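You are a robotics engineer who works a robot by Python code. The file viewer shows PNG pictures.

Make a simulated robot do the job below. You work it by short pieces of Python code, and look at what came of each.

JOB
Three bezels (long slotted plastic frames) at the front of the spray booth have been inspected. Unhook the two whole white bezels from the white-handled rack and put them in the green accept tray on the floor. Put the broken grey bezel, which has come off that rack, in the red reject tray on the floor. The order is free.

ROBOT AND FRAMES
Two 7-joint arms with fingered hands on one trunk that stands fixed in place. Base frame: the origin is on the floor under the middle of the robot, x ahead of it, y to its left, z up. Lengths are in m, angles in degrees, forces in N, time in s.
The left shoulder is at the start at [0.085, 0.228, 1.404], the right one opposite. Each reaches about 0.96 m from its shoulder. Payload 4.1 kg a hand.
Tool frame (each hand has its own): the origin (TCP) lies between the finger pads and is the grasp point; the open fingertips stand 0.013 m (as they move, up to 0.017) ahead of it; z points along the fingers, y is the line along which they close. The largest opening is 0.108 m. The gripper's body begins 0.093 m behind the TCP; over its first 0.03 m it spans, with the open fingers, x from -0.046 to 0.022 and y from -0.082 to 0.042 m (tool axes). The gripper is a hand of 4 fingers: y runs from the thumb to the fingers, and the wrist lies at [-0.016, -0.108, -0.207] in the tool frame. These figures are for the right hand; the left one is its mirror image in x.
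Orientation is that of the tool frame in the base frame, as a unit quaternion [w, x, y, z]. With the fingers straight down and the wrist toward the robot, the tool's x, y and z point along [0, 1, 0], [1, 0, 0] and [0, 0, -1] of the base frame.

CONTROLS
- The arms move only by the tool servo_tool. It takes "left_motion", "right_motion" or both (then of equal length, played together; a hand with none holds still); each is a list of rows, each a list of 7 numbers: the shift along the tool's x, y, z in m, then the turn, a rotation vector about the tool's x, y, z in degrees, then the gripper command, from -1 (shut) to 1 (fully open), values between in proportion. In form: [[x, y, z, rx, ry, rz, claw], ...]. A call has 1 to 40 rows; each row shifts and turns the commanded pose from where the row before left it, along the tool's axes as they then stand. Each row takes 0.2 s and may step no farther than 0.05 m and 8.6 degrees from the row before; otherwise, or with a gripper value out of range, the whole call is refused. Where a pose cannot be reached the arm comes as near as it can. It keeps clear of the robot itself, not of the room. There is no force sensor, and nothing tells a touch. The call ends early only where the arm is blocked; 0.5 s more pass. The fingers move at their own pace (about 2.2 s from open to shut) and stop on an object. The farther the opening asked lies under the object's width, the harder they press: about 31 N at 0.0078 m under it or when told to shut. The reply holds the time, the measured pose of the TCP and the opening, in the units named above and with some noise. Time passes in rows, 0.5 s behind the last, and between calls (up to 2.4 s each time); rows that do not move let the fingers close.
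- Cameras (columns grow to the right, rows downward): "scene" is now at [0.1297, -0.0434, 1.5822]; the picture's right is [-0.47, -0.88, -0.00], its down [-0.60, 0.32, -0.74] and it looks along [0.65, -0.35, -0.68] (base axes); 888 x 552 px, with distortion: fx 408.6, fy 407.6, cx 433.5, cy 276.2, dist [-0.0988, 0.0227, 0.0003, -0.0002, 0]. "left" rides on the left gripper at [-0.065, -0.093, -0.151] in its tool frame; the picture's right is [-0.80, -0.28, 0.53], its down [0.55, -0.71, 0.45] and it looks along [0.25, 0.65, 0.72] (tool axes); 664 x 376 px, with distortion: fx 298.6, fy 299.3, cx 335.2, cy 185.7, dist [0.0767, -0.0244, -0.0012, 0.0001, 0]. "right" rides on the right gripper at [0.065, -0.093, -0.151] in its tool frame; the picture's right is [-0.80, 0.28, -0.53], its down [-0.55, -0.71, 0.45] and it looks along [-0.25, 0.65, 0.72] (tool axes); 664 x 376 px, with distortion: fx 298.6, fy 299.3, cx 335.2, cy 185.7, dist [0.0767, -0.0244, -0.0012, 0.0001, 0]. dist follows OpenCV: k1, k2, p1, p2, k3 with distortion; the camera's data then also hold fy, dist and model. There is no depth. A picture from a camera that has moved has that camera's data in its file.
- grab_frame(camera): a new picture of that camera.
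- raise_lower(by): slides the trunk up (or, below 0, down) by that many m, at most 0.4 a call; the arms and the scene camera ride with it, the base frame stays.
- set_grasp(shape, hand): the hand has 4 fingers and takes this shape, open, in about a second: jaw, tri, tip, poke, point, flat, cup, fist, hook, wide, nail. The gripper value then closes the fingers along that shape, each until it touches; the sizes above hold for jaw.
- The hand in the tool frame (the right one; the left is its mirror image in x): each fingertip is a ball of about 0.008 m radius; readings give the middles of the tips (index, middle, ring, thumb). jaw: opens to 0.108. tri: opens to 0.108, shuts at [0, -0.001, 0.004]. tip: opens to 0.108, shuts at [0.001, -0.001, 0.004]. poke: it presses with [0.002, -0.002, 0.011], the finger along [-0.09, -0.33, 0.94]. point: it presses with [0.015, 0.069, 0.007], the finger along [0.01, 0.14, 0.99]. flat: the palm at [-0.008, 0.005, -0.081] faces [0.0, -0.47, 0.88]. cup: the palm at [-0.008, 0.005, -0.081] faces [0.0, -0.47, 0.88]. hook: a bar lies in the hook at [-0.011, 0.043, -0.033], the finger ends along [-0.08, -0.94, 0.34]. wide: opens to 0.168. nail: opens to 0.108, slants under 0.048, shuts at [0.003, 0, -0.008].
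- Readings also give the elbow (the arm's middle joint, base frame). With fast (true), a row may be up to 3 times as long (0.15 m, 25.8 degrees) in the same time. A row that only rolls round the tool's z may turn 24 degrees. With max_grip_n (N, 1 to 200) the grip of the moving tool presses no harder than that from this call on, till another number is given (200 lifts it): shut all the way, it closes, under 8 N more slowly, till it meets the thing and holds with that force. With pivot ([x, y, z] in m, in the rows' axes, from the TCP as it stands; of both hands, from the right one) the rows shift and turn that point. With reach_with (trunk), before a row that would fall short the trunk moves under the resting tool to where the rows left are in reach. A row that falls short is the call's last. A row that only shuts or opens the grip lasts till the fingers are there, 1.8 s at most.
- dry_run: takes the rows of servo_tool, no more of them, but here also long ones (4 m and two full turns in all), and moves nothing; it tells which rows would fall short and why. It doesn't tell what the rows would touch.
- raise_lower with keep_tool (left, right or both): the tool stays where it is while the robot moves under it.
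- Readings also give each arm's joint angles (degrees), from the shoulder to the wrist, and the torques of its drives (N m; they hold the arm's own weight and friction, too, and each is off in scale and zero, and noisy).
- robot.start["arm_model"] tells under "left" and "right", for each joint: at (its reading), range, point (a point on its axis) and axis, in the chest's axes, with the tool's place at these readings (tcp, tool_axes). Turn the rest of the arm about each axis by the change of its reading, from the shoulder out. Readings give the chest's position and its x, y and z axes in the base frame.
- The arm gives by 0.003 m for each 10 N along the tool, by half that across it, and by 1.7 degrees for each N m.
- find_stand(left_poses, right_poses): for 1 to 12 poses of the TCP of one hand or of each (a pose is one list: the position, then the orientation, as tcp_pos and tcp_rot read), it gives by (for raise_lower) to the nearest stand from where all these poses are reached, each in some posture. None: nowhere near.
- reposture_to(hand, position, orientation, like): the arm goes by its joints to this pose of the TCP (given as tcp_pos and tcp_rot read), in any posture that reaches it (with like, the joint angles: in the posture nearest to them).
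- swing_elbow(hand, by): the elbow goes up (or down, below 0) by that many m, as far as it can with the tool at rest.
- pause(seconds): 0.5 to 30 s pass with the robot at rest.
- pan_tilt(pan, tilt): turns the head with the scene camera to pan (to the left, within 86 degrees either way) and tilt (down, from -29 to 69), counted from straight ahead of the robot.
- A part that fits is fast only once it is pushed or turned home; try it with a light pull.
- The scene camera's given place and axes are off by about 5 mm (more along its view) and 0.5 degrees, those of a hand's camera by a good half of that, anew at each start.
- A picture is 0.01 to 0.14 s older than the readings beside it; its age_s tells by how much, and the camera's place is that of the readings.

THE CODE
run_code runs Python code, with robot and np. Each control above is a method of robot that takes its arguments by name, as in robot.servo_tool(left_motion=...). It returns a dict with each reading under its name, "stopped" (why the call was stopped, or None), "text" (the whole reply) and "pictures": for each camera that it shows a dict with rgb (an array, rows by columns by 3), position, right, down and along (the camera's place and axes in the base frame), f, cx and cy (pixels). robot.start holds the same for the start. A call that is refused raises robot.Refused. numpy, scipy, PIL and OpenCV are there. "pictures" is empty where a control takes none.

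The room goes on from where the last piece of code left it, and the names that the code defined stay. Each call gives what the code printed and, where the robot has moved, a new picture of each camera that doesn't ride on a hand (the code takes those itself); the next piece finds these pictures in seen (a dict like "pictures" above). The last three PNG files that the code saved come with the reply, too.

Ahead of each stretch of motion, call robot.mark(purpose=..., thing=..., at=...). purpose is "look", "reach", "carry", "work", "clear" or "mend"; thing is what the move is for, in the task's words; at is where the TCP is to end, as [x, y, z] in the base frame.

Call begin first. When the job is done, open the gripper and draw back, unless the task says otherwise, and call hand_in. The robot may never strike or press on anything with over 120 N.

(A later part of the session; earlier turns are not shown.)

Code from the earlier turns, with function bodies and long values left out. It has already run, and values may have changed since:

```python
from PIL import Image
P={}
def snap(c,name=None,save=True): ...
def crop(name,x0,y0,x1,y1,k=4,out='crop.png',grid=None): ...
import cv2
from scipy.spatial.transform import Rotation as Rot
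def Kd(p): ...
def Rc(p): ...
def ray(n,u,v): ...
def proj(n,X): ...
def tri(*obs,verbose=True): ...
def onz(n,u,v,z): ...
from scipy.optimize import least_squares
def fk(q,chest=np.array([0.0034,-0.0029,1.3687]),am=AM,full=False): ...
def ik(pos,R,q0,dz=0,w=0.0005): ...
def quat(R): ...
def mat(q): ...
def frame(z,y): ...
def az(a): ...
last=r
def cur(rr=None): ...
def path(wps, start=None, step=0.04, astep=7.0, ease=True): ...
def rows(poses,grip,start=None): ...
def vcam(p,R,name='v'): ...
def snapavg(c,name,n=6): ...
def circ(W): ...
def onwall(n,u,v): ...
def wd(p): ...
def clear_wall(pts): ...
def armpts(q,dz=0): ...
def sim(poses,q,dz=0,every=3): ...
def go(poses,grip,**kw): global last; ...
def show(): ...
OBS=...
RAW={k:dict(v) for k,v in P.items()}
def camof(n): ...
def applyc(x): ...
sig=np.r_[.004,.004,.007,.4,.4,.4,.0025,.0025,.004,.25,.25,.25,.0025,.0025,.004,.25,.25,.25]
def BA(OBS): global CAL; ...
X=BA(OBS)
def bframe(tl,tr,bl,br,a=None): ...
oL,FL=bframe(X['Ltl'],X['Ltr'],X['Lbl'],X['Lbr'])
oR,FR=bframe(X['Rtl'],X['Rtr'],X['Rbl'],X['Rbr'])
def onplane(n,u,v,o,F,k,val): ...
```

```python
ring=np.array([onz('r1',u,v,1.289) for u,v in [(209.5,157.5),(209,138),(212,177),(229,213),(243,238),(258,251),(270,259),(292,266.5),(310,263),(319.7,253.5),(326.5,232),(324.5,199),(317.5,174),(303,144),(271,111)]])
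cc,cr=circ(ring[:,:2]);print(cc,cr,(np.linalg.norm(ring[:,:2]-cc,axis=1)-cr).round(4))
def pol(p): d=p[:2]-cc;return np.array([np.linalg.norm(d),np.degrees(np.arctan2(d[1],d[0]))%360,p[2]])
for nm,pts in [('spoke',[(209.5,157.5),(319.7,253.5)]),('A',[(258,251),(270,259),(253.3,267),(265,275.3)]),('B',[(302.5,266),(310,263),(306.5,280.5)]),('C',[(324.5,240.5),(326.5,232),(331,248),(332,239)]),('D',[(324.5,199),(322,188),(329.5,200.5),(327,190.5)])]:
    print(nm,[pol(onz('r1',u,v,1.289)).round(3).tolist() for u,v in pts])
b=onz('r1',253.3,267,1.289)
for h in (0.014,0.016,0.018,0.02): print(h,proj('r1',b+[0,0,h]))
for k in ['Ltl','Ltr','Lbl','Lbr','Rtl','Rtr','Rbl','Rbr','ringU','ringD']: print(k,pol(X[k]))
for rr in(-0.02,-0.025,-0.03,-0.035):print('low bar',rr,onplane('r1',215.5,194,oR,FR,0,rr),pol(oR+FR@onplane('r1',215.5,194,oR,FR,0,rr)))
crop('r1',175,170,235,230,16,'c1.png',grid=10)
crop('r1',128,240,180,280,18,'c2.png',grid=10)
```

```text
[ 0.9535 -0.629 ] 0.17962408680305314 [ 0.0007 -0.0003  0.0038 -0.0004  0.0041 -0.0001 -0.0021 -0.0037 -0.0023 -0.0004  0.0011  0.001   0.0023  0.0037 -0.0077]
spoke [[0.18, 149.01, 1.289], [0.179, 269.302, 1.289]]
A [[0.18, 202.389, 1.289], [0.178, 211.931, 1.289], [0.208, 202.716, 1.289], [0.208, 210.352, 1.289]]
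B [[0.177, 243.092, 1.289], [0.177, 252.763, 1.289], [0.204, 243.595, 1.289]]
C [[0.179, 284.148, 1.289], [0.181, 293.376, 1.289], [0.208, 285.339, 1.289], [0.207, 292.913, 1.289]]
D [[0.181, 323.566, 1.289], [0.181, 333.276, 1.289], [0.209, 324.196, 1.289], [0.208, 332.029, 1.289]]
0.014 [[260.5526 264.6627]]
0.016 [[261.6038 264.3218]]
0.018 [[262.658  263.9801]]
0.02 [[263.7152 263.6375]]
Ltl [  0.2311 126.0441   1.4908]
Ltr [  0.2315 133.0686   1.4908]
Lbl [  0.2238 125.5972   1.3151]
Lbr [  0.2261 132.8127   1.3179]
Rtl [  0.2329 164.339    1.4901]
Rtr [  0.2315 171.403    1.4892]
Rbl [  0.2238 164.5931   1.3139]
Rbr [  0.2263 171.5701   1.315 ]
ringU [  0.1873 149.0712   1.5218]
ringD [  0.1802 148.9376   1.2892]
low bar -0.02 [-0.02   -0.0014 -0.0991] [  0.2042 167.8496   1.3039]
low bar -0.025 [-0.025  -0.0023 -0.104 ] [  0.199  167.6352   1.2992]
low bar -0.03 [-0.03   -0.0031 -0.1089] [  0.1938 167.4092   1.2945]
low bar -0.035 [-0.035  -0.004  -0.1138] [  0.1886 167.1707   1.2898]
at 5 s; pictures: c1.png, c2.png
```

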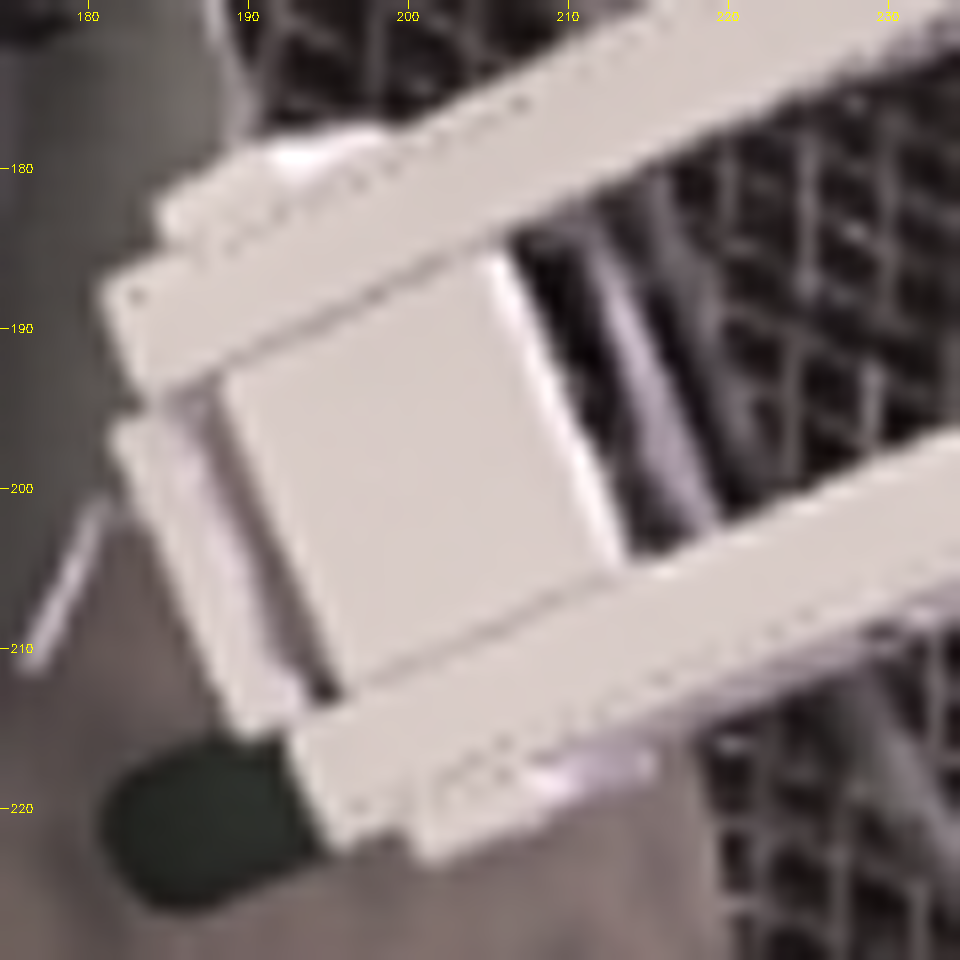

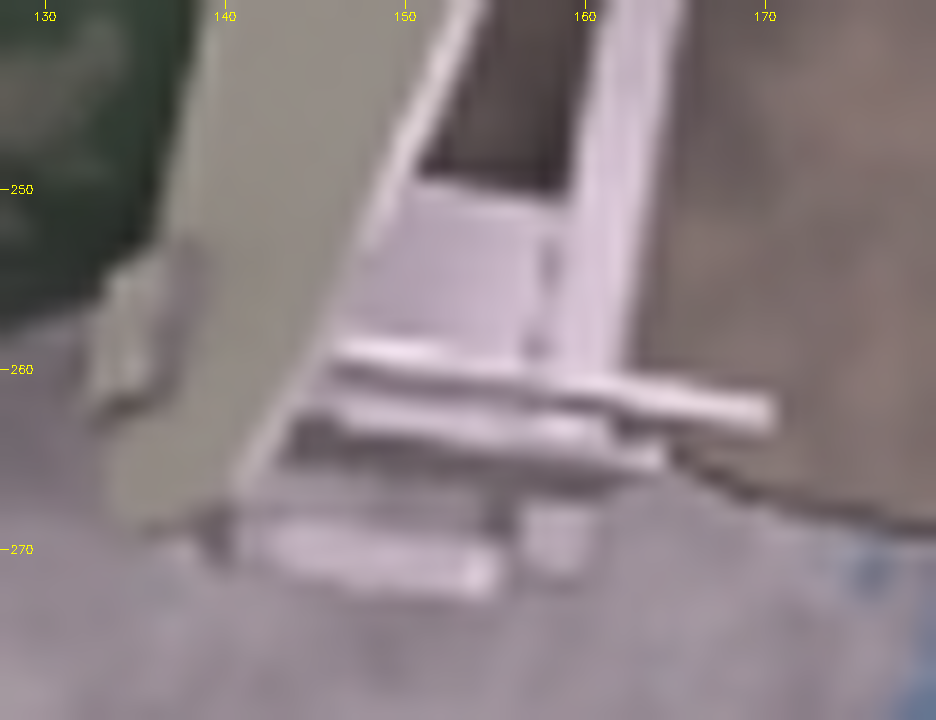

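```python
def fitring(obs,z0):
    th=np.linspace(0,2*np.pi,1441)
    def pts(v): 
        x=v[3]*np.cos(th);y=v[3]*np.sin(th);return np.c_[v[0]+x,v[1]+y,v[2]+v[4]*x+v[5]*y]
    def f(v):
        out=[]
        for n,uv in obs.items():
            q=proj(n,pts(v));d=np.diff(q,axis=0);d/=np.linalg.norm(d,axis=1)[:,None]
            for u in uv:
                i=np.argmin(np.linalg.norm(q[:-1]-u,axis=1));e=np.array(u)-q[i];out.append(e[0]*d[i,1]-e[1]*d[i,0])
        return np.array(out)
    s=least_squares(f,[0.95,-0.628,z0,0.18,0,0],x_scale=0.01,loss='soft_l1',f_scale=0.5,diff_step=None);print(s.x,np.abs(s.fun).max().round(2),s.fun.std().round(2));return s.x
up=fitring({'r0':[(414,30),(414.5,22),(420,14.5),(428,12.5),(437,14),(451.5,21.5),(463,30),(470,36),(496,64),(501,73),(518,101),(526,122),(424,61),(437,82),(448,97)],
's1':[(385,235),(400,240),(450,243),(462,243.5),(520,238.5),(530,234),(512,227.5),(490,225.5),(440,224.5),(398,228)],
'r1':[(337.7,57),(342.5,83),(347,98),(341,31),(350,36),(362,52),(380,85),(385,120)]},1.522)
dn=fitring({'r1':[(209.5,157.5),(209,138),(212,177),(229,213),(243,238),(258,251),(270,259),(292,266.5),(310,263),(319.7,253.5),(326.5,232),(324.5,199),(317.5,174),(303,144),(271,111)],
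's1':[(388.5,327),(396,337.5),(410,344),(450,350.5),(470,351),(515,341),(525,327),(521,319),(408,309),(460,303)],
's0':[(413.5,79),(430,93.5),(480,104),(500,104.5),(550,95),(563,81),(485,57)]},1.289)
for k in ['Ltl','Ltr','Rtl','Rtr']: print(k,np.linalg.norm(X[k][:2]-up[:2]).round(4),np.degrees(np.arctan2(*(X[k][:2]-up[:2])[::-1])).round(1))
for k in ['Lbl','Lbr','Rbl','Rbr']: print(k,np.linalg.norm(X[k][:2]-dn[:2]).round(4),np.degrees(np.arctan2(*(X[k][:2]-dn[:2])[::-1])).round(1))
# grey
print('grey near wall top', [onz('r1',u,v,1.066) for u,v in [(168.5,166),(166,187),(161,209),(158.5,230)]])
print('grey near wall bottom',[onz('r1',u,v,1.010) for u,v in [(152,180),(147.5,200),(143,220),(138,242)]])
disc=np.array([onz('r1',u,v,1.010) for u,v in [(134.3,215),(138,199),(146,190),(137,234),(165,265.5),(183,269.3),(200,265.5),(213,254),(220,233),(218.5,220)]]);print(circ(disc[:,:2]))
```

```text
[ 0.9426 -0.6259  1.5256  0.1739  0.0223 -0.0118] 11.41 2.02
[ 0.9441 -0.6283  1.294   0.173   0.018  -0.0147] 1.98 0.66
Ltl 0.2223 124.2
Ltr 0.222 131.6
Rtl 0.2216 164.3
Rtr 0.2203 171.8
Lbl 0.2179 123.7
Lbr 0.2194 131.1
Rbl 0.2145 164.1
Rbr 0.2169 171.4
grey near wall top [array([ 0.9417, -0.5037,  1.066 ]), array([ 0.907, -0.542,  1.066]), array([ 0.8691, -0.5772,  1.066 ]), array([ 0.8399, -0.6102,  1.066 ])]
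grey near wall bottom [array([ 0.9368, -0.5142,  1.01  ]), array([ 0.9007, -0.5494,  1.01  ]), array([ 0.8676, -0.5821,  1.01  ]), array([ 0.834 , -0.6153,  1.01  ])]
(array([ 0.9445, -0.6293]), np.float64(0.10696855101273871))
at 5 s; pictures: none, as the robot has not moved
```

```python
RAWadd=lambda n: (RAW.__setitem__(n,dict(P[n])),applyc(CAL))
def look(c,name,n=4):
    snapavg(c,name,n);RAWadd(name);return P[name]
def bez(o,a,tilt):
    r=az(a);t=az(a+90);F=np.array([r,t,[0,0,1]]).T@Rot.from_euler('y',tilt,degrees=True).as_matrix();return o,F
oR,FR=bez(oR,167.5,2.2);oL,FL=bez(oL,127.3,2.0);print(FR.T)
gR=(oR+FR@[-0.022,0,0.0],frame(-FR[:,0],-FR[:,1]))
pre=(gR[0]+FR[:,0]*0.085,gR[1])
ps=path([pre])+path([gR],start=pre,step=0.03)
sim(ps,last['right_joint angles'])
tips=np.array([[0.009,0.061,0.004],[-0.028,0.062,0],[-0.007,-0.061,0.002]])
for p,R in ps: print(((p+tips@R.T-oR)@FR).round(3).tolist())
g=np.r_[np.linspace(1,0.67,6),np.full(len(ps)-6,0.67)]
print(robot.dry_run(right_motion=rows(ps,g))['text'])
```

```text
[[-0.9756  0.2163 -0.0384]
 [-0.2164 -0.9763  0.    ]
 [-0.0375  0.0083  0.9993]]
0 [ 0.578 -0.631  1.516] [ 34.  92.  11.  95.  83. -77. -16.] 0.0 0.0 wall [0.621 0.151]
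3 [ 0.602 -0.614  1.485] [ 22.  82.  22. 105.  73. -67. -29.] 0.0 0.0 wall [0.556 0.213]
6 [ 0.625 -0.598  1.455] [ 16.  73.  25. 111.  70. -56. -49.] 0.0 0.0 wall [0.508 0.272]
9 [ 0.649 -0.582  1.425] [ 12.  67.  25. 111.  77. -45. -77.] 0.0 0.0 wall [0.479 0.329]
12 [ 0.669 -0.568  1.4  ] [  14.   61.   26.  106.   91.  -45. -109.] 0.0 0.0 wall [0.45  0.373]
15 [ 0.738 -0.583  1.402] [  27.   60.   18.   92.   93.  -46. -117.] 0.0 0.0 wall [0.437 0.368]
16 [ 0.752 -0.586  1.403] [  30.   59.   17.   89.   93.  -47. -119.] 0.0 0.0 wall [0.436 0.367]
[[0.089, 0.04, 0.126], [0.073, 0.067, 0.146], [0.177, 0.123, 0.106]]
[[0.086, 0.03, 0.116], [0.07, 0.054, 0.139], [0.167, 0.119, 0.095]]
[[0.083, 0.02, 0.106], [0.068, 0.042, 0.132], [0.157, 0.115, 0.085]]
[[0.08, 0.01, 0.096], [0.066, 0.03, 0.124], [0.147, 0.111, 0.075]]
[[0.078, 0.0, 0.085], [0.065, 0.018, 0.115], [0.137, 0.106, 0.065]]
[[0.076, -0.009, 0.074], [0.064, 0.006, 0.106], [0.126, 0.102, 0.056]]
[[0.073, -0.018, 0.062], [0.063, -0.006, 0.096], [0.116, 0.097, 0.047]]
[[0.071, -0.027, 0.05], [0.063, -0.017, 0.085], [0.105, 0.091, 0.039]]
[[0.069, -0.035, 0.037], [0.063, -0.028, 0.073], [0.095, 0.085, 0.031]]
[[0.066, -0.043, 0.024], [0.063, -0.038, 0.061], [0.085, 0.079, 0.024]]
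[[0.063, -0.05, 0.011], [0.063, -0.048, 0.048], [0.075, 0.072, 0.017]]
[[0.061, -0.058, -0.002], [0.063, -0.058, 0.035], [0.066, 0.065, 0.01]]
[[0.059, -0.061, -0.009], [0.063, -0.062, 0.028], [0.061, 0.061, 0.007]]
[[0.045, -0.061, -0.009], [0.049, -0.062, 0.028], [0.047, 0.061, 0.007]]
[[0.016, -0.061, -0.009], [0.02, -0.062, 0.028], [0.018, 0.061, 0.007]]
[[-0.012, -0.061, -0.009], [-0.008, -0.062, 0.028], [-0.01, 0.061, 0.007]]
[[-0.026, -0.061, -0.009], [-0.022, -0.062, 0.028], [-0.024, 0.061, 0.007]]
every row is in reach
right fingertips at the last pose, as now bent (base frame): [[0.768, -0.528, 1.395], [0.768, -0.527, 1.414], [0.763, -0.526, 1.431], [0.739, -0.647, 1.411]]
at 5 s; pictures: scene
```

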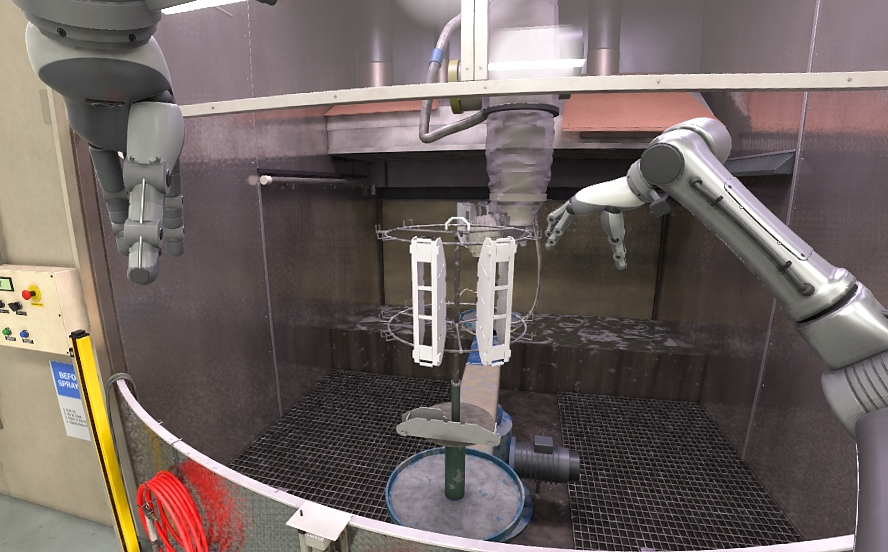

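```python
go(ps,g)
print(last['right_fingertips'])
look('right','r2');look('scene','s2')
def bezlines(o,F):
    prof=[(0,-0.13),(-0.023,-0.133),(-0.056,-0.076),(-0.056,0.076),(-0.023,0.133),(0,0.13),(0,-0.13)]
    L=[]
    for t in(-0.026,0.026): L.append([o+F@[r,t,h] for r,h in prof])
    L.append([o+F@[0,t,h] for t,h in [(-0.014,-0.088),(0.014,-0.088),(0.014,0.088),(-0.014,0.088),(-0.014,-0.088)]])
    return L
def overlay(n,Ls,out,k=2,box=None):
    im=P[n]['rgb'];x0,y0,x1,y1=box or (0,0,im.shape[1],im.shape[0])
    im=np.ascontiguousarray(cv2.resize(im[y0:y1,x0:x1],None,fx=k,fy=k,interpolation=cv2.INTER_CUBIC))
    for L in Ls:
        L=np.array(L);D=np.vstack([np.linspace(L[i],L[i+1],12) for i in range(len(L)-1)])
        uv=(proj(n,D)-[x0,y0]+0.5)*k
        cv2.polylines(im,[np.clip(uv,-5000,5000).round().astype(np.int32)],False,(255,0,0),1,cv2.LINE_AA)
    Image.fromarray(im).save(out)
overlay('r2',bezlines(oR,FR)+bezlines(oL,FL),'c1.png')
overlay('s2',bezlines(oR,FR)+bezlines(oL,FL),'c2.png',5,(390,210,610,390))
```

```text
time_s 8.8
right_tcp_pos [0.7515, -0.5886, 1.4014]
right_tcp_rot [0.716, 0.076, 0.689, -0.078]
right_gripper_width 0.088
right_joint angles [28.1, 61.6, 15.7, 90.0, 95.0, -44.5, -118.2]
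right_joint torques [16.55, 19.51, 7.53, 5.8, -0.5, 1.1, 0.12]
right_elbow [0.2336, -0.5681, 1.2369]
chest position [0.0054, -0.0024, 1.3682]
trunk travel left (down, up) [-0.875, 0.065]
err [-0.0003 -0.0024 -0.0015] 0.08
[[0.008, 0.0525, 0.004], [-0.0107, 0.0531, 0.0034], [-0.0264, 0.0533, 0.0005], [-0.0062, -0.0534, 0.0024]]
at 9 s; pictures: scene, c1.png, c2.png
```

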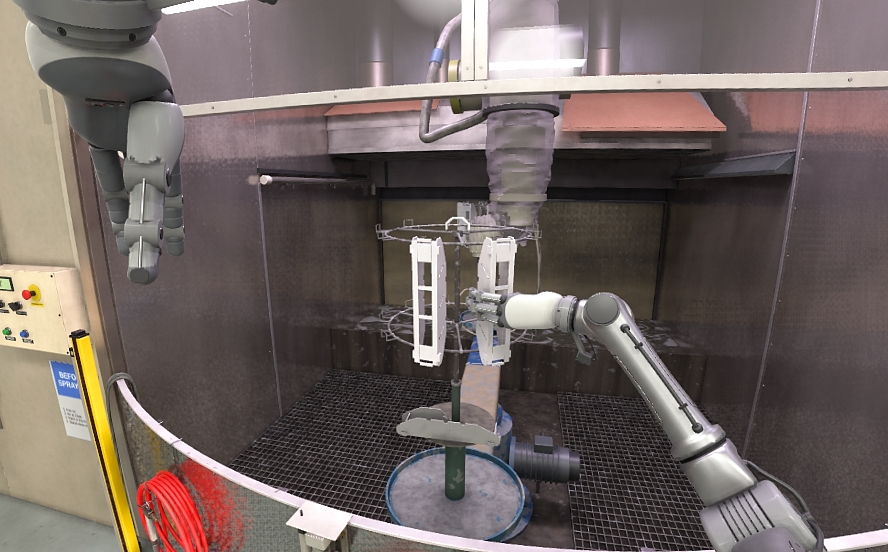

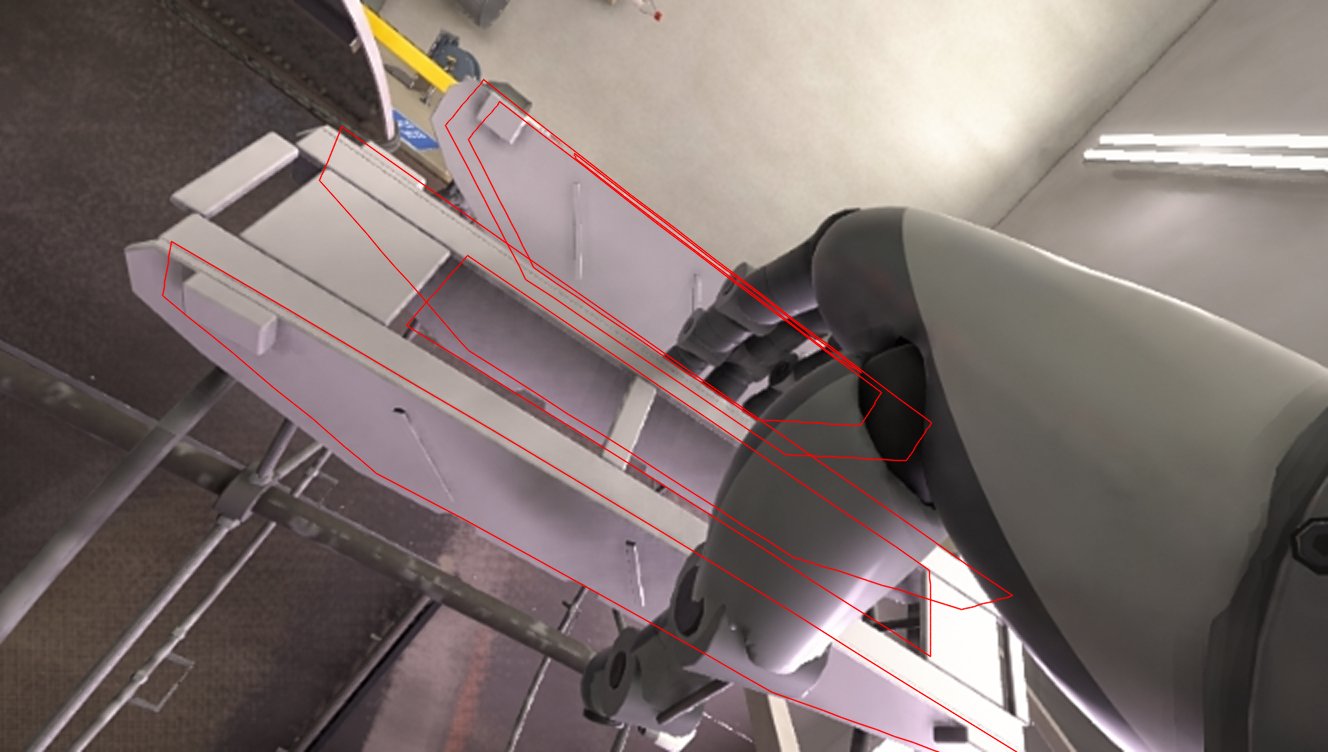

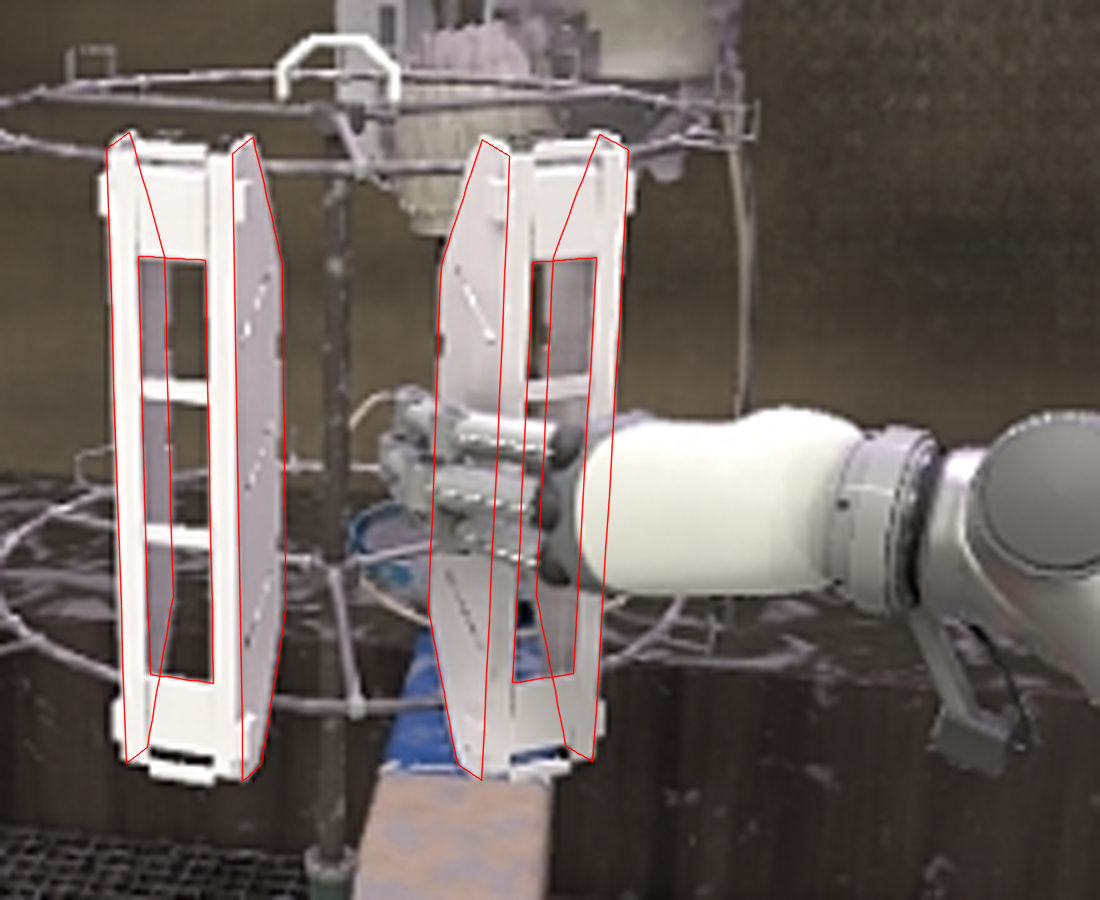

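```python
crop('r2',50,50,260,200,6,'c1.png',grid=10)
def linefit(o,F,obs):
    # obs: (picture,u,v,(r,t)) : pixel lies on the long edge at (r,t)
    def mk(v): return o+F@[v[0],v[1],0],F@Rot.from_rotvec(np.radians(v[2:5])).as_matrix()
    def f(v):
        o2,F2=mk(v);out=[]
        for n,u,w,(r_,t_) in obs:
            c,d=ray(n,u,w);a=o2+F2@[r_,t_*(1+v[5]),0];nn=np.cross(d,F2[:,2]);nn/=np.linalg.norm(nn)
            out.append((a-c)@nn/np.linalg.norm(a-c)*P[n]['f'])
        return np.r_[out,v[:2]/0.006,v[2:5]/2,v[5]/0.03]
    s=least_squares(f,np.zeros(6));print(s.x,s.fun.round(1));return mk(s.x)
o2,F2=linefit(oR,FR,[('r2',140,139,(0,.026)),('r2',250,207.5,(0,.026)),('r2',340,268,(0,.026)),('r2',250,112,(0,-.026)),('r2',330,174,(0,-.026)),('r2',230,256,(-.056,.026)),('r2',290,292,(-.056,.026)),
('r1',300,125.5,(0,-.026)),('r1',270,141.5,(0,-.026)),('r1',181,187,(0,-.026)),('r1',195,222.5,(0,.026)),('r1',300,177,(0,.026)),('r1',330,164.5,(0,.026))])
p,R=cur();print('TCP in bezel',F2.T@(p-o2),Rot.from_matrix(frame(-F2[:,0],-F2[:,1]).T@R).as_rotvec(degrees=True))
overlay('r2',bezlines(o2,F2),'c2.png')
```

```text
[ 0.001  -0.0004  0.3681 -3.272  -1.7492 -0.022 ] [ 0.5  1.2 -0.6 -0.  -1.   0.7 -0.4  1.3  0.6 -1.1 -0.9 -0.4 -0.7  0.2 -0.1  0.2 -1.6 -0.9 -0.7]
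TCP in bezel [-0.0233  0.0021 -0.0002] [-1.7396 -3.2642  0.4452]
at 9 s; pictures: c1.png, c2.png
```

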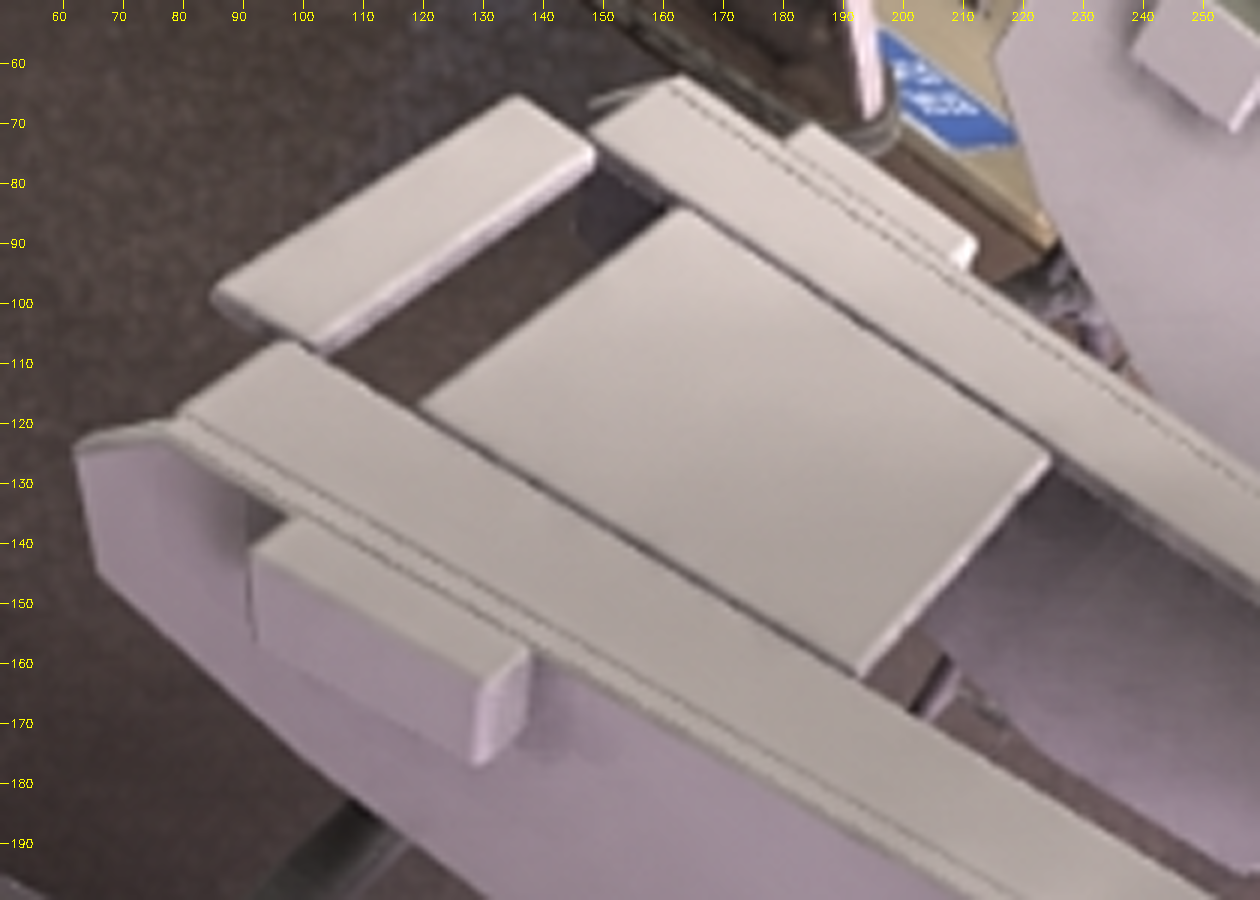

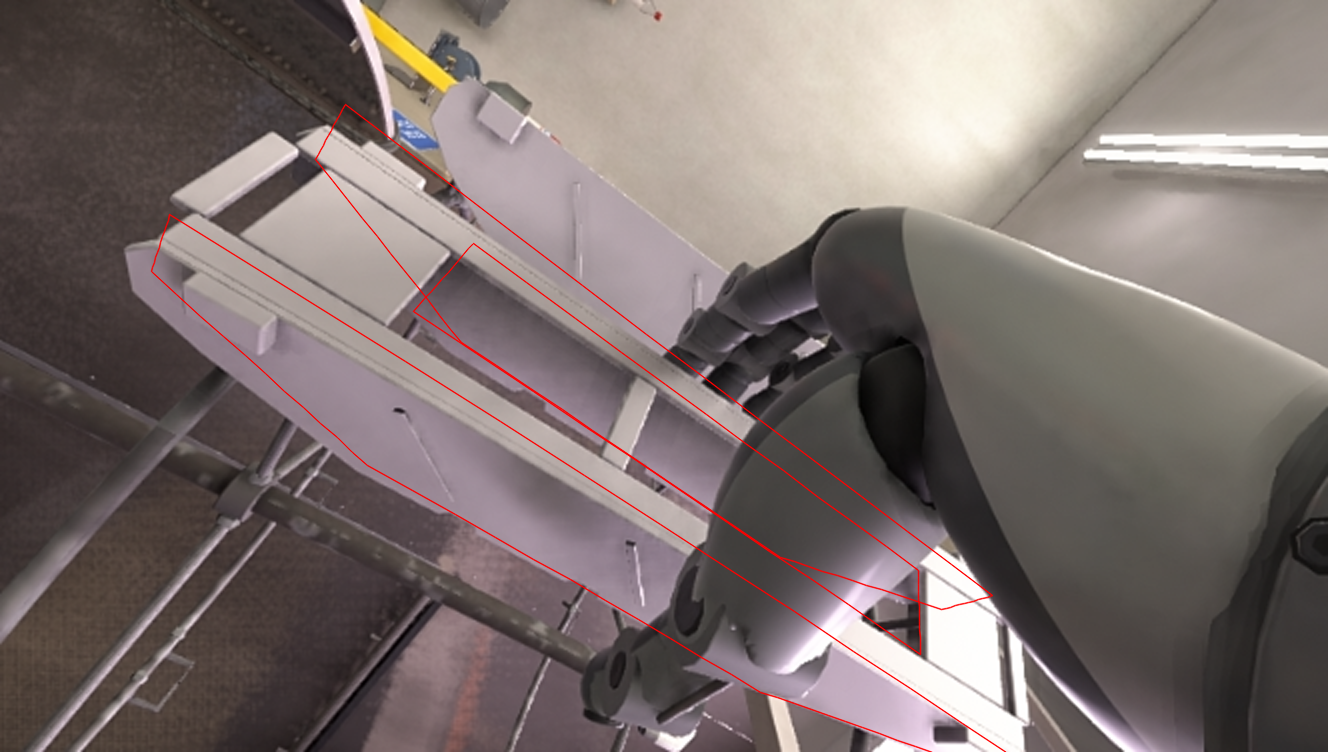

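```python
o2,F2=linefit(oR,FR,[('r2',78,122,(0,.026)),('r2',140,160,(0,.026)),('r2',200,195,(0,.026)),('r2',163,62,(0,-.026)),('r2',220,100,(0,-.026)),('r2',255,127,(0,-.026)),
('r1',300,125.5,(0,-.026)),('r1',270,141.5,(0,-.026)),('r1',181,187,(0,-.026)),('r1',195,222.5,(0,.026)),('r1',300,177,(0,.026)),('r1',330,164.5,(0,.026))])
p,R=cur();print('TCP in bezel',F2.T@(p-o2),Rot.from_matrix(frame(-F2[:,0],-F2[:,1]).T@R).as_rotvec(degrees=True))
overlay('r2',bezlines(o2,F2),'c2.png')
print(tri(('r1',206.5,185.5),('r2',224,126)),tri(('r1',214,204.5),('r2',193,162)),X['Rbl'],X['Rbr'])
```

```text
[-0.0052 -0.001   0.3343 -0.5885  1.4588  0.0191] [ 0.7 -0.6 -0.8 -0.2  1.1 -0.6  0.4 -0.  -0.3  0.5  0.4 -0.1 -0.9 -0.2  0.2 -0.3  0.7  0.6]
TCP in bezel [-0.0169  0.0038 -0.0013] [ 1.4702 -0.5828  0.4113]
[ 0.74   -0.5698  1.3103] [array([-0.4, -0.1]), array([-0. ,  0.9])]
[ 0.7346 -0.5967  1.3104] [array([0.2, 0.1]), array([ 0.1, -0.7])]
[ 0.74   -0.5698  1.3103] [ 0.7346 -0.5967  1.3104] [ 0.7378 -0.5695  1.3139] [ 0.7296 -0.5958  1.315 ]
at 9 s; pictures: c2.png
```

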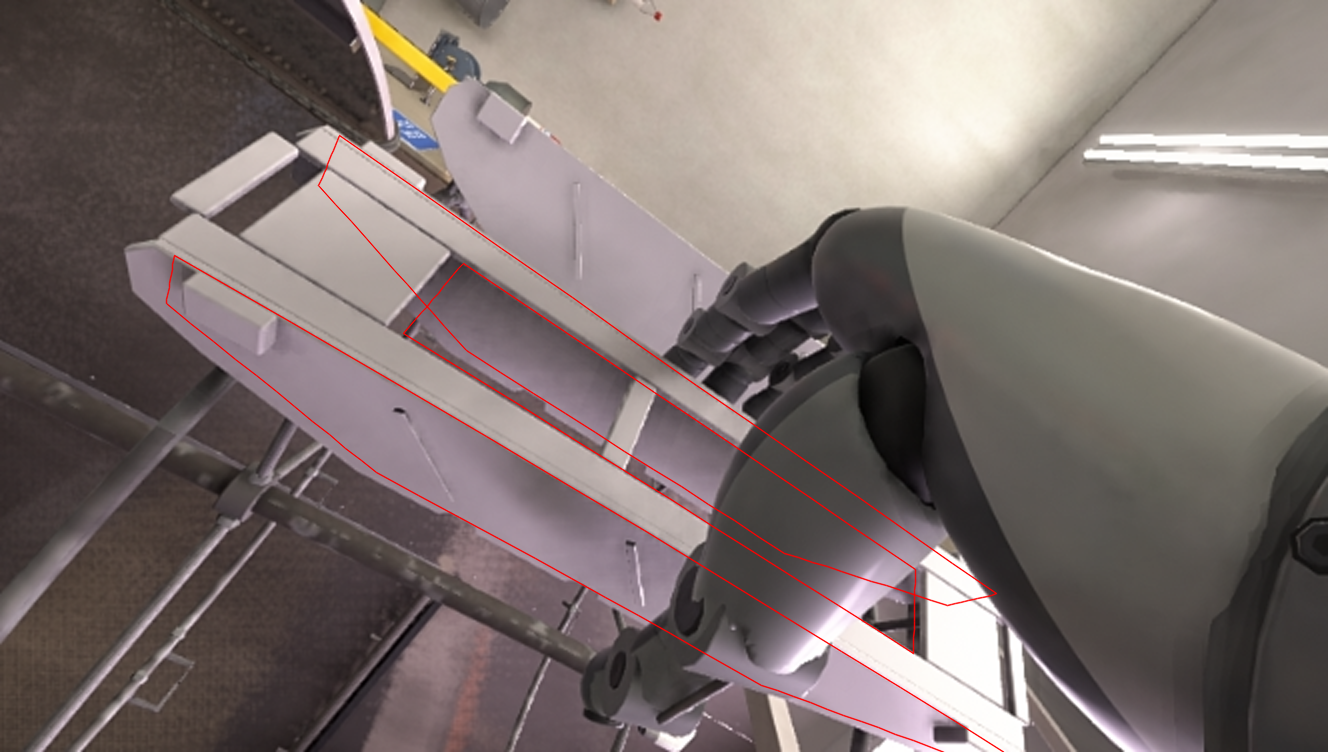

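```python
last=robot.servo_tool(right_motion=[[0,0.003,0.004,0,0,0,0.4],[0,0,0,0,0,0,-1]],max_grip_n=20)
show();print(last['stopped'],last['right_fingertips'])
look('right','r3');look('scene','s3')
overlay('r3',bezlines(o2,F2),'c1.png')
overlay('s3',bezlines(oR,FR)+bezlines(oL,FL),'c2.png',5,(370,210,590,390))
```

```text
time_s 10.7
right_tcp_pos [0.7544, -0.5844, 1.4022]
right_tcp_rot [0.716, 0.076, 0.689, -0.078]
right_gripper_width 0.049
right_joint angles [28.8, 61.4, 15.0, 89.8, 94.5, -44.3, -118.0]
right_joint torques [16.74, 19.64, 7.1, 5.32, -0.45, 0.99, 0.05]
right_elbow [0.236, -0.5644, 1.2418]
chest position [0.0053, -0.0023, 1.3682]
trunk travel left (down, up) [-0.875, 0.065]
None [[0.0078, 0.0292, 0.0032], [-0.0098, 0.0308, 0.0041], [-0.0276, 0.0298, 0.0013], [-0.0031, -0.0336, 0.0032]]
at 11 s; pictures: scene, c1.png, c2.png
```

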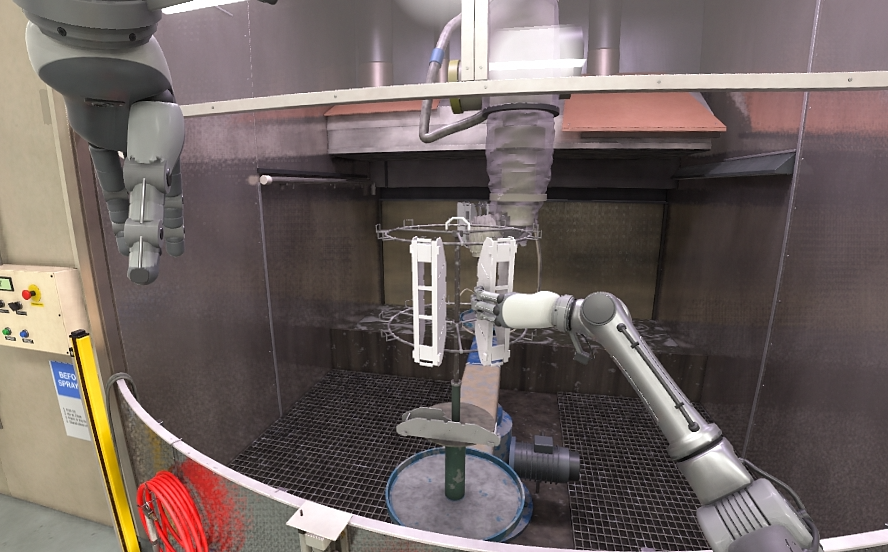

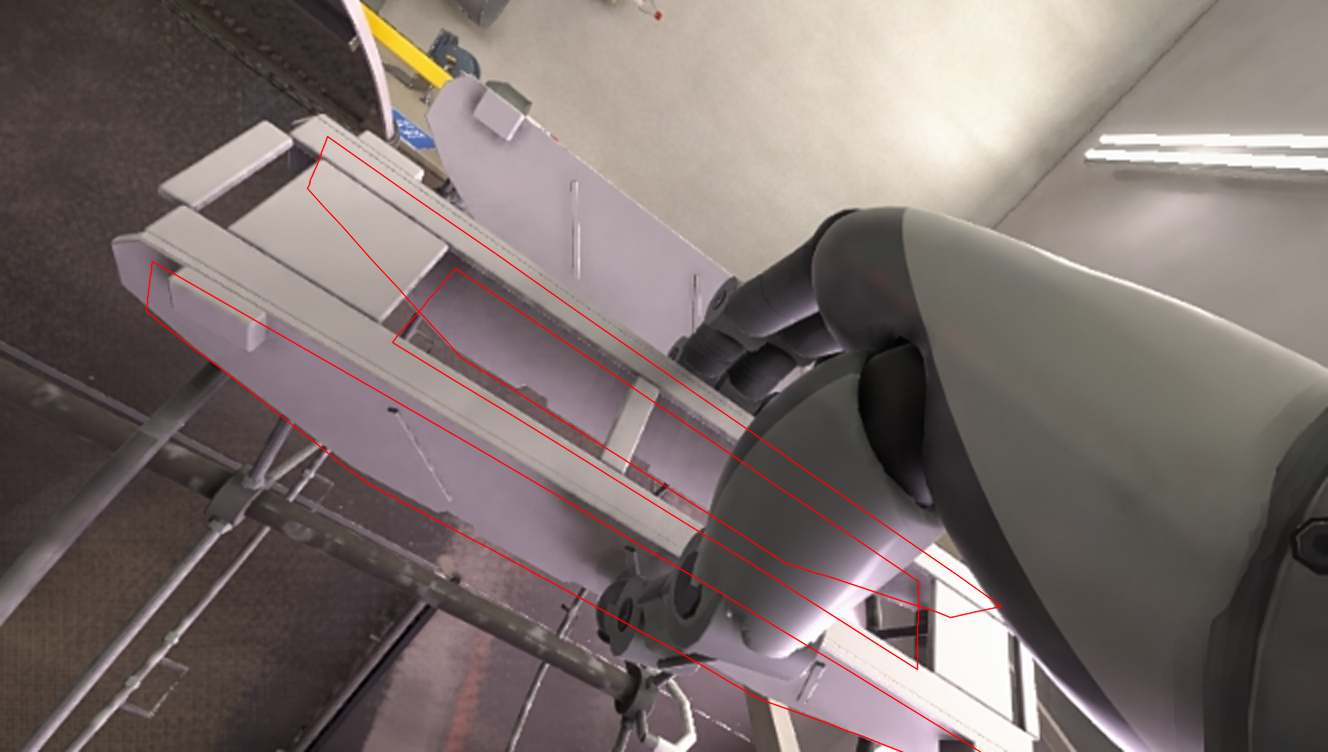

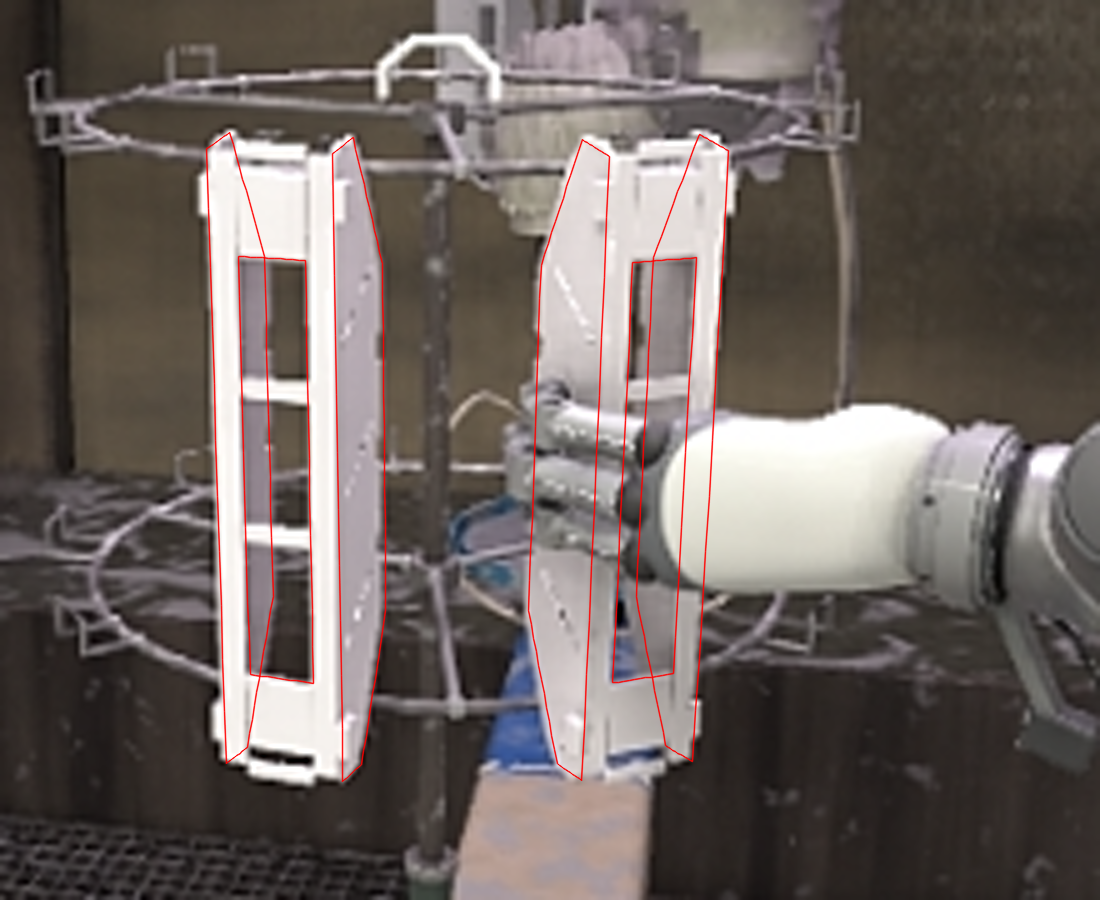

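```python
p,R=cur();nR=az(167.5)
top=p+np.array([0,0,0.12])
dR=Rot.from_rotvec(np.radians(-0.8)*az(167.5+90)).as_matrix()
print('bottom shift outward',(dR@np.array([0,0,-0.24]))@nR)
p1=top+dR@(p-top);R1=dR@R
ps=[(p1+[0,0,0.004],R1),(p1+[0,0,0.011],R1),(p1+[0,0,0.018],R1),(p1+[0,0,0.025],R1)]
robot.mark(purpose='work',thing='whole white bezel (lift it off its hooks)',at=[float(x) for x in ps[-1][0]])
go(ps,-1)
look('right','r4');look('scene','s4')
Image.fromarray(P['r4']['rgb']).resize((1328,752),Image.BICUBIC).save('c1.png')
overlay('s4',bezlines(oR,FR)+bezlines(oL,FL),'c2.png',5,(370,210,590,390))
```

```text
bottom shift outward 0.003350923281394865
time_s 12.1
right_tcp_pos [0.7543, -0.5852, 1.4266]
right_tcp_rot [0.712, 0.076, 0.693, -0.08]
right_gripper_width 0.0441
right_joint angles [31.3, 63.5, 14.0, 89.5, 93.7, -45.5, -114.7]
right_joint torques [18.02, 20.22, 7.79, 5.35, -0.41, 1.25, -0.05]
right_elbow [0.243, -0.5663, 1.259]
chest position [0.0055, -0.0026, 1.3682]
trunk travel left (down, up) [-0.875, 0.065]
err [ 0.0015 -0.0012 -0.0006] 0.33
at 12 s; pictures: scene, c1.png, c2.png
```

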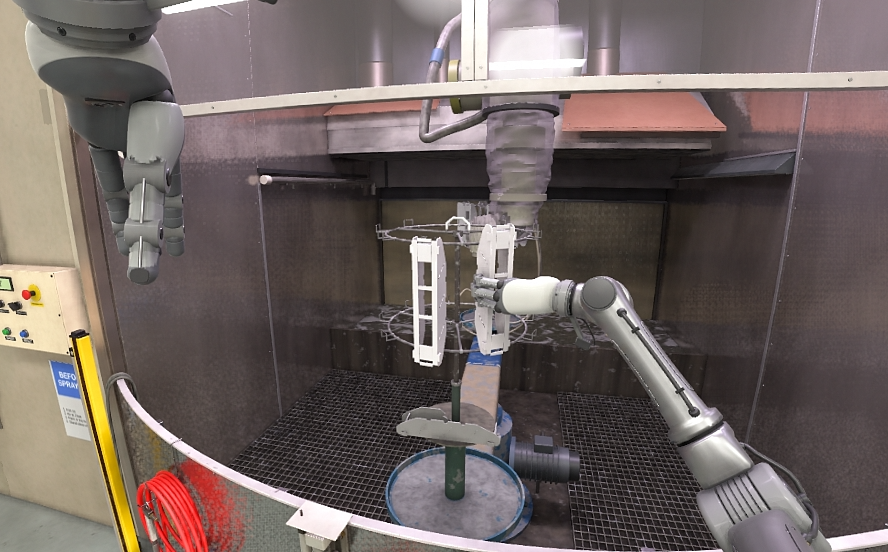

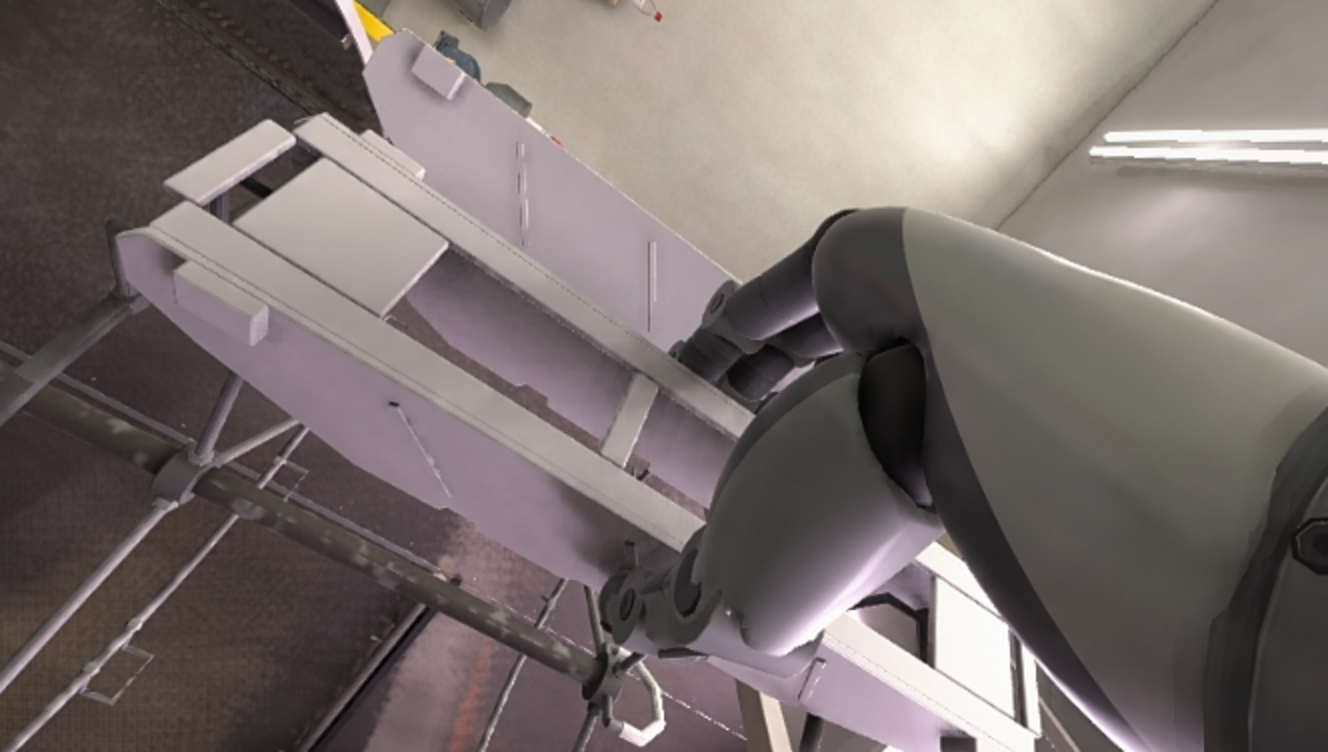

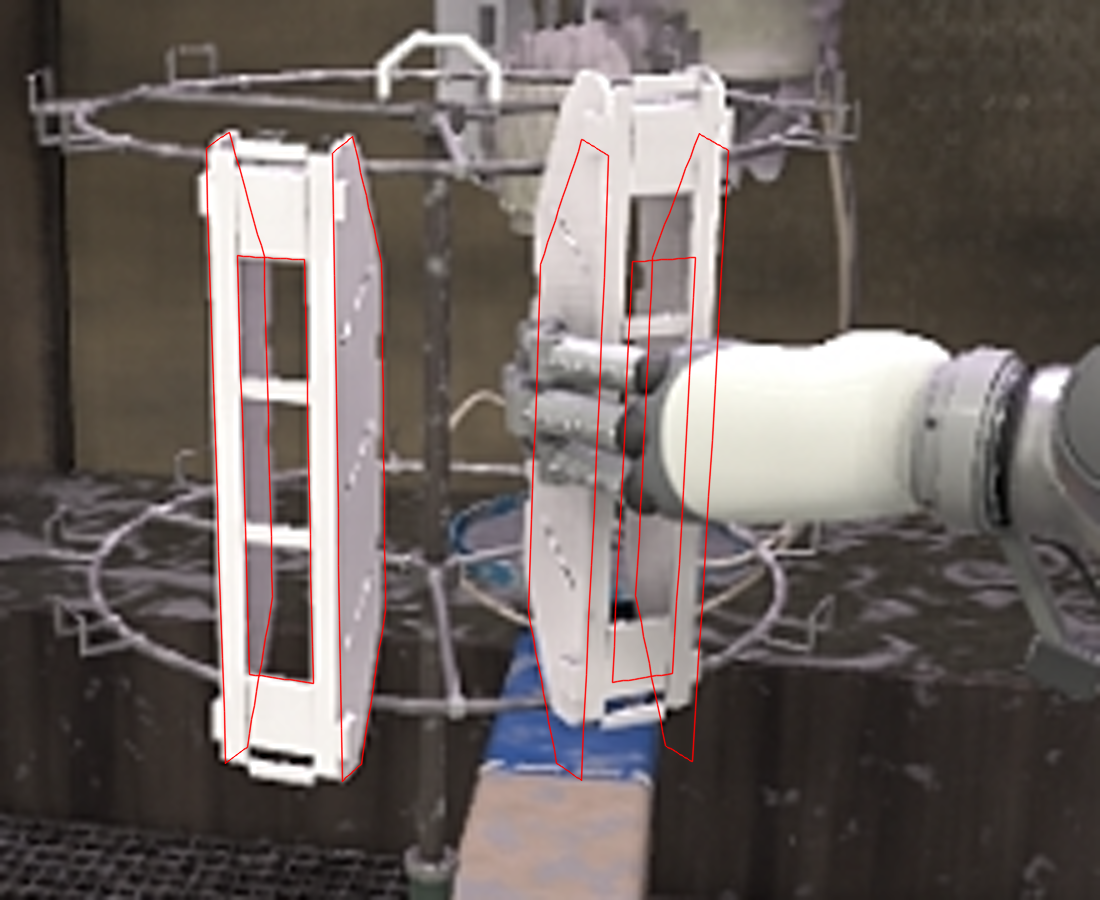

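```python
zt=0.08
for n,pts in [('s0',[(417,459),(500,459)]),('r0',[(169,265.5),(200,317),(62,320.5),(41,346)]),('l0',[(554.5,281.5),(662,285)])]:
    for u,v in pts: print('green',n,onz(n,u,v,zt))
for u,v in [(83.5,175),(141.5,212.3),(62,284.5),(0,248),(0,232)]: print('red',onz('r0',u,v,zt))
print('base',[onz('r0',41,346,z) for z in (0.1,0.2,0.3)])
crop('s0',400,440,530,552,8,'c1.png',grid=10)
crop('l0',540,265,664,376,8,'c2.png',grid=10)
```

```text
green s0 [ 0.7138 -0.285   0.08  ]
green s0 [ 0.5655 -0.5538  0.08  ]
green r0 [ 0.707  -0.2897  0.08  ]
green r0 [ 0.5691 -0.5416  0.08  ]
green r0 [ 0.3669 -0.0979  0.08  ]
green r0 [ 0.2767 -0.1025  0.08  ]
green l0 [ 0.7104 -0.2917  0.08  ]
green l0 [ 0.5587 -0.5705  0.08  ]
red [0.8953 0.2575 0.08  ]
red [ 0.8678 -0.0364  0.08  ]
red [ 0.4712 -0.0079  0.08  ]
red [0.4985 0.2406 0.08  ]
red [0.5464 0.2849 0.08  ]
base [array([ 0.2763, -0.1055,  0.1   ]), array([ 0.2744, -0.1205,  0.2   ]), array([ 0.2725, -0.1355,  0.3   ])]
at 12 s; pictures: c1.png, c2.png
```

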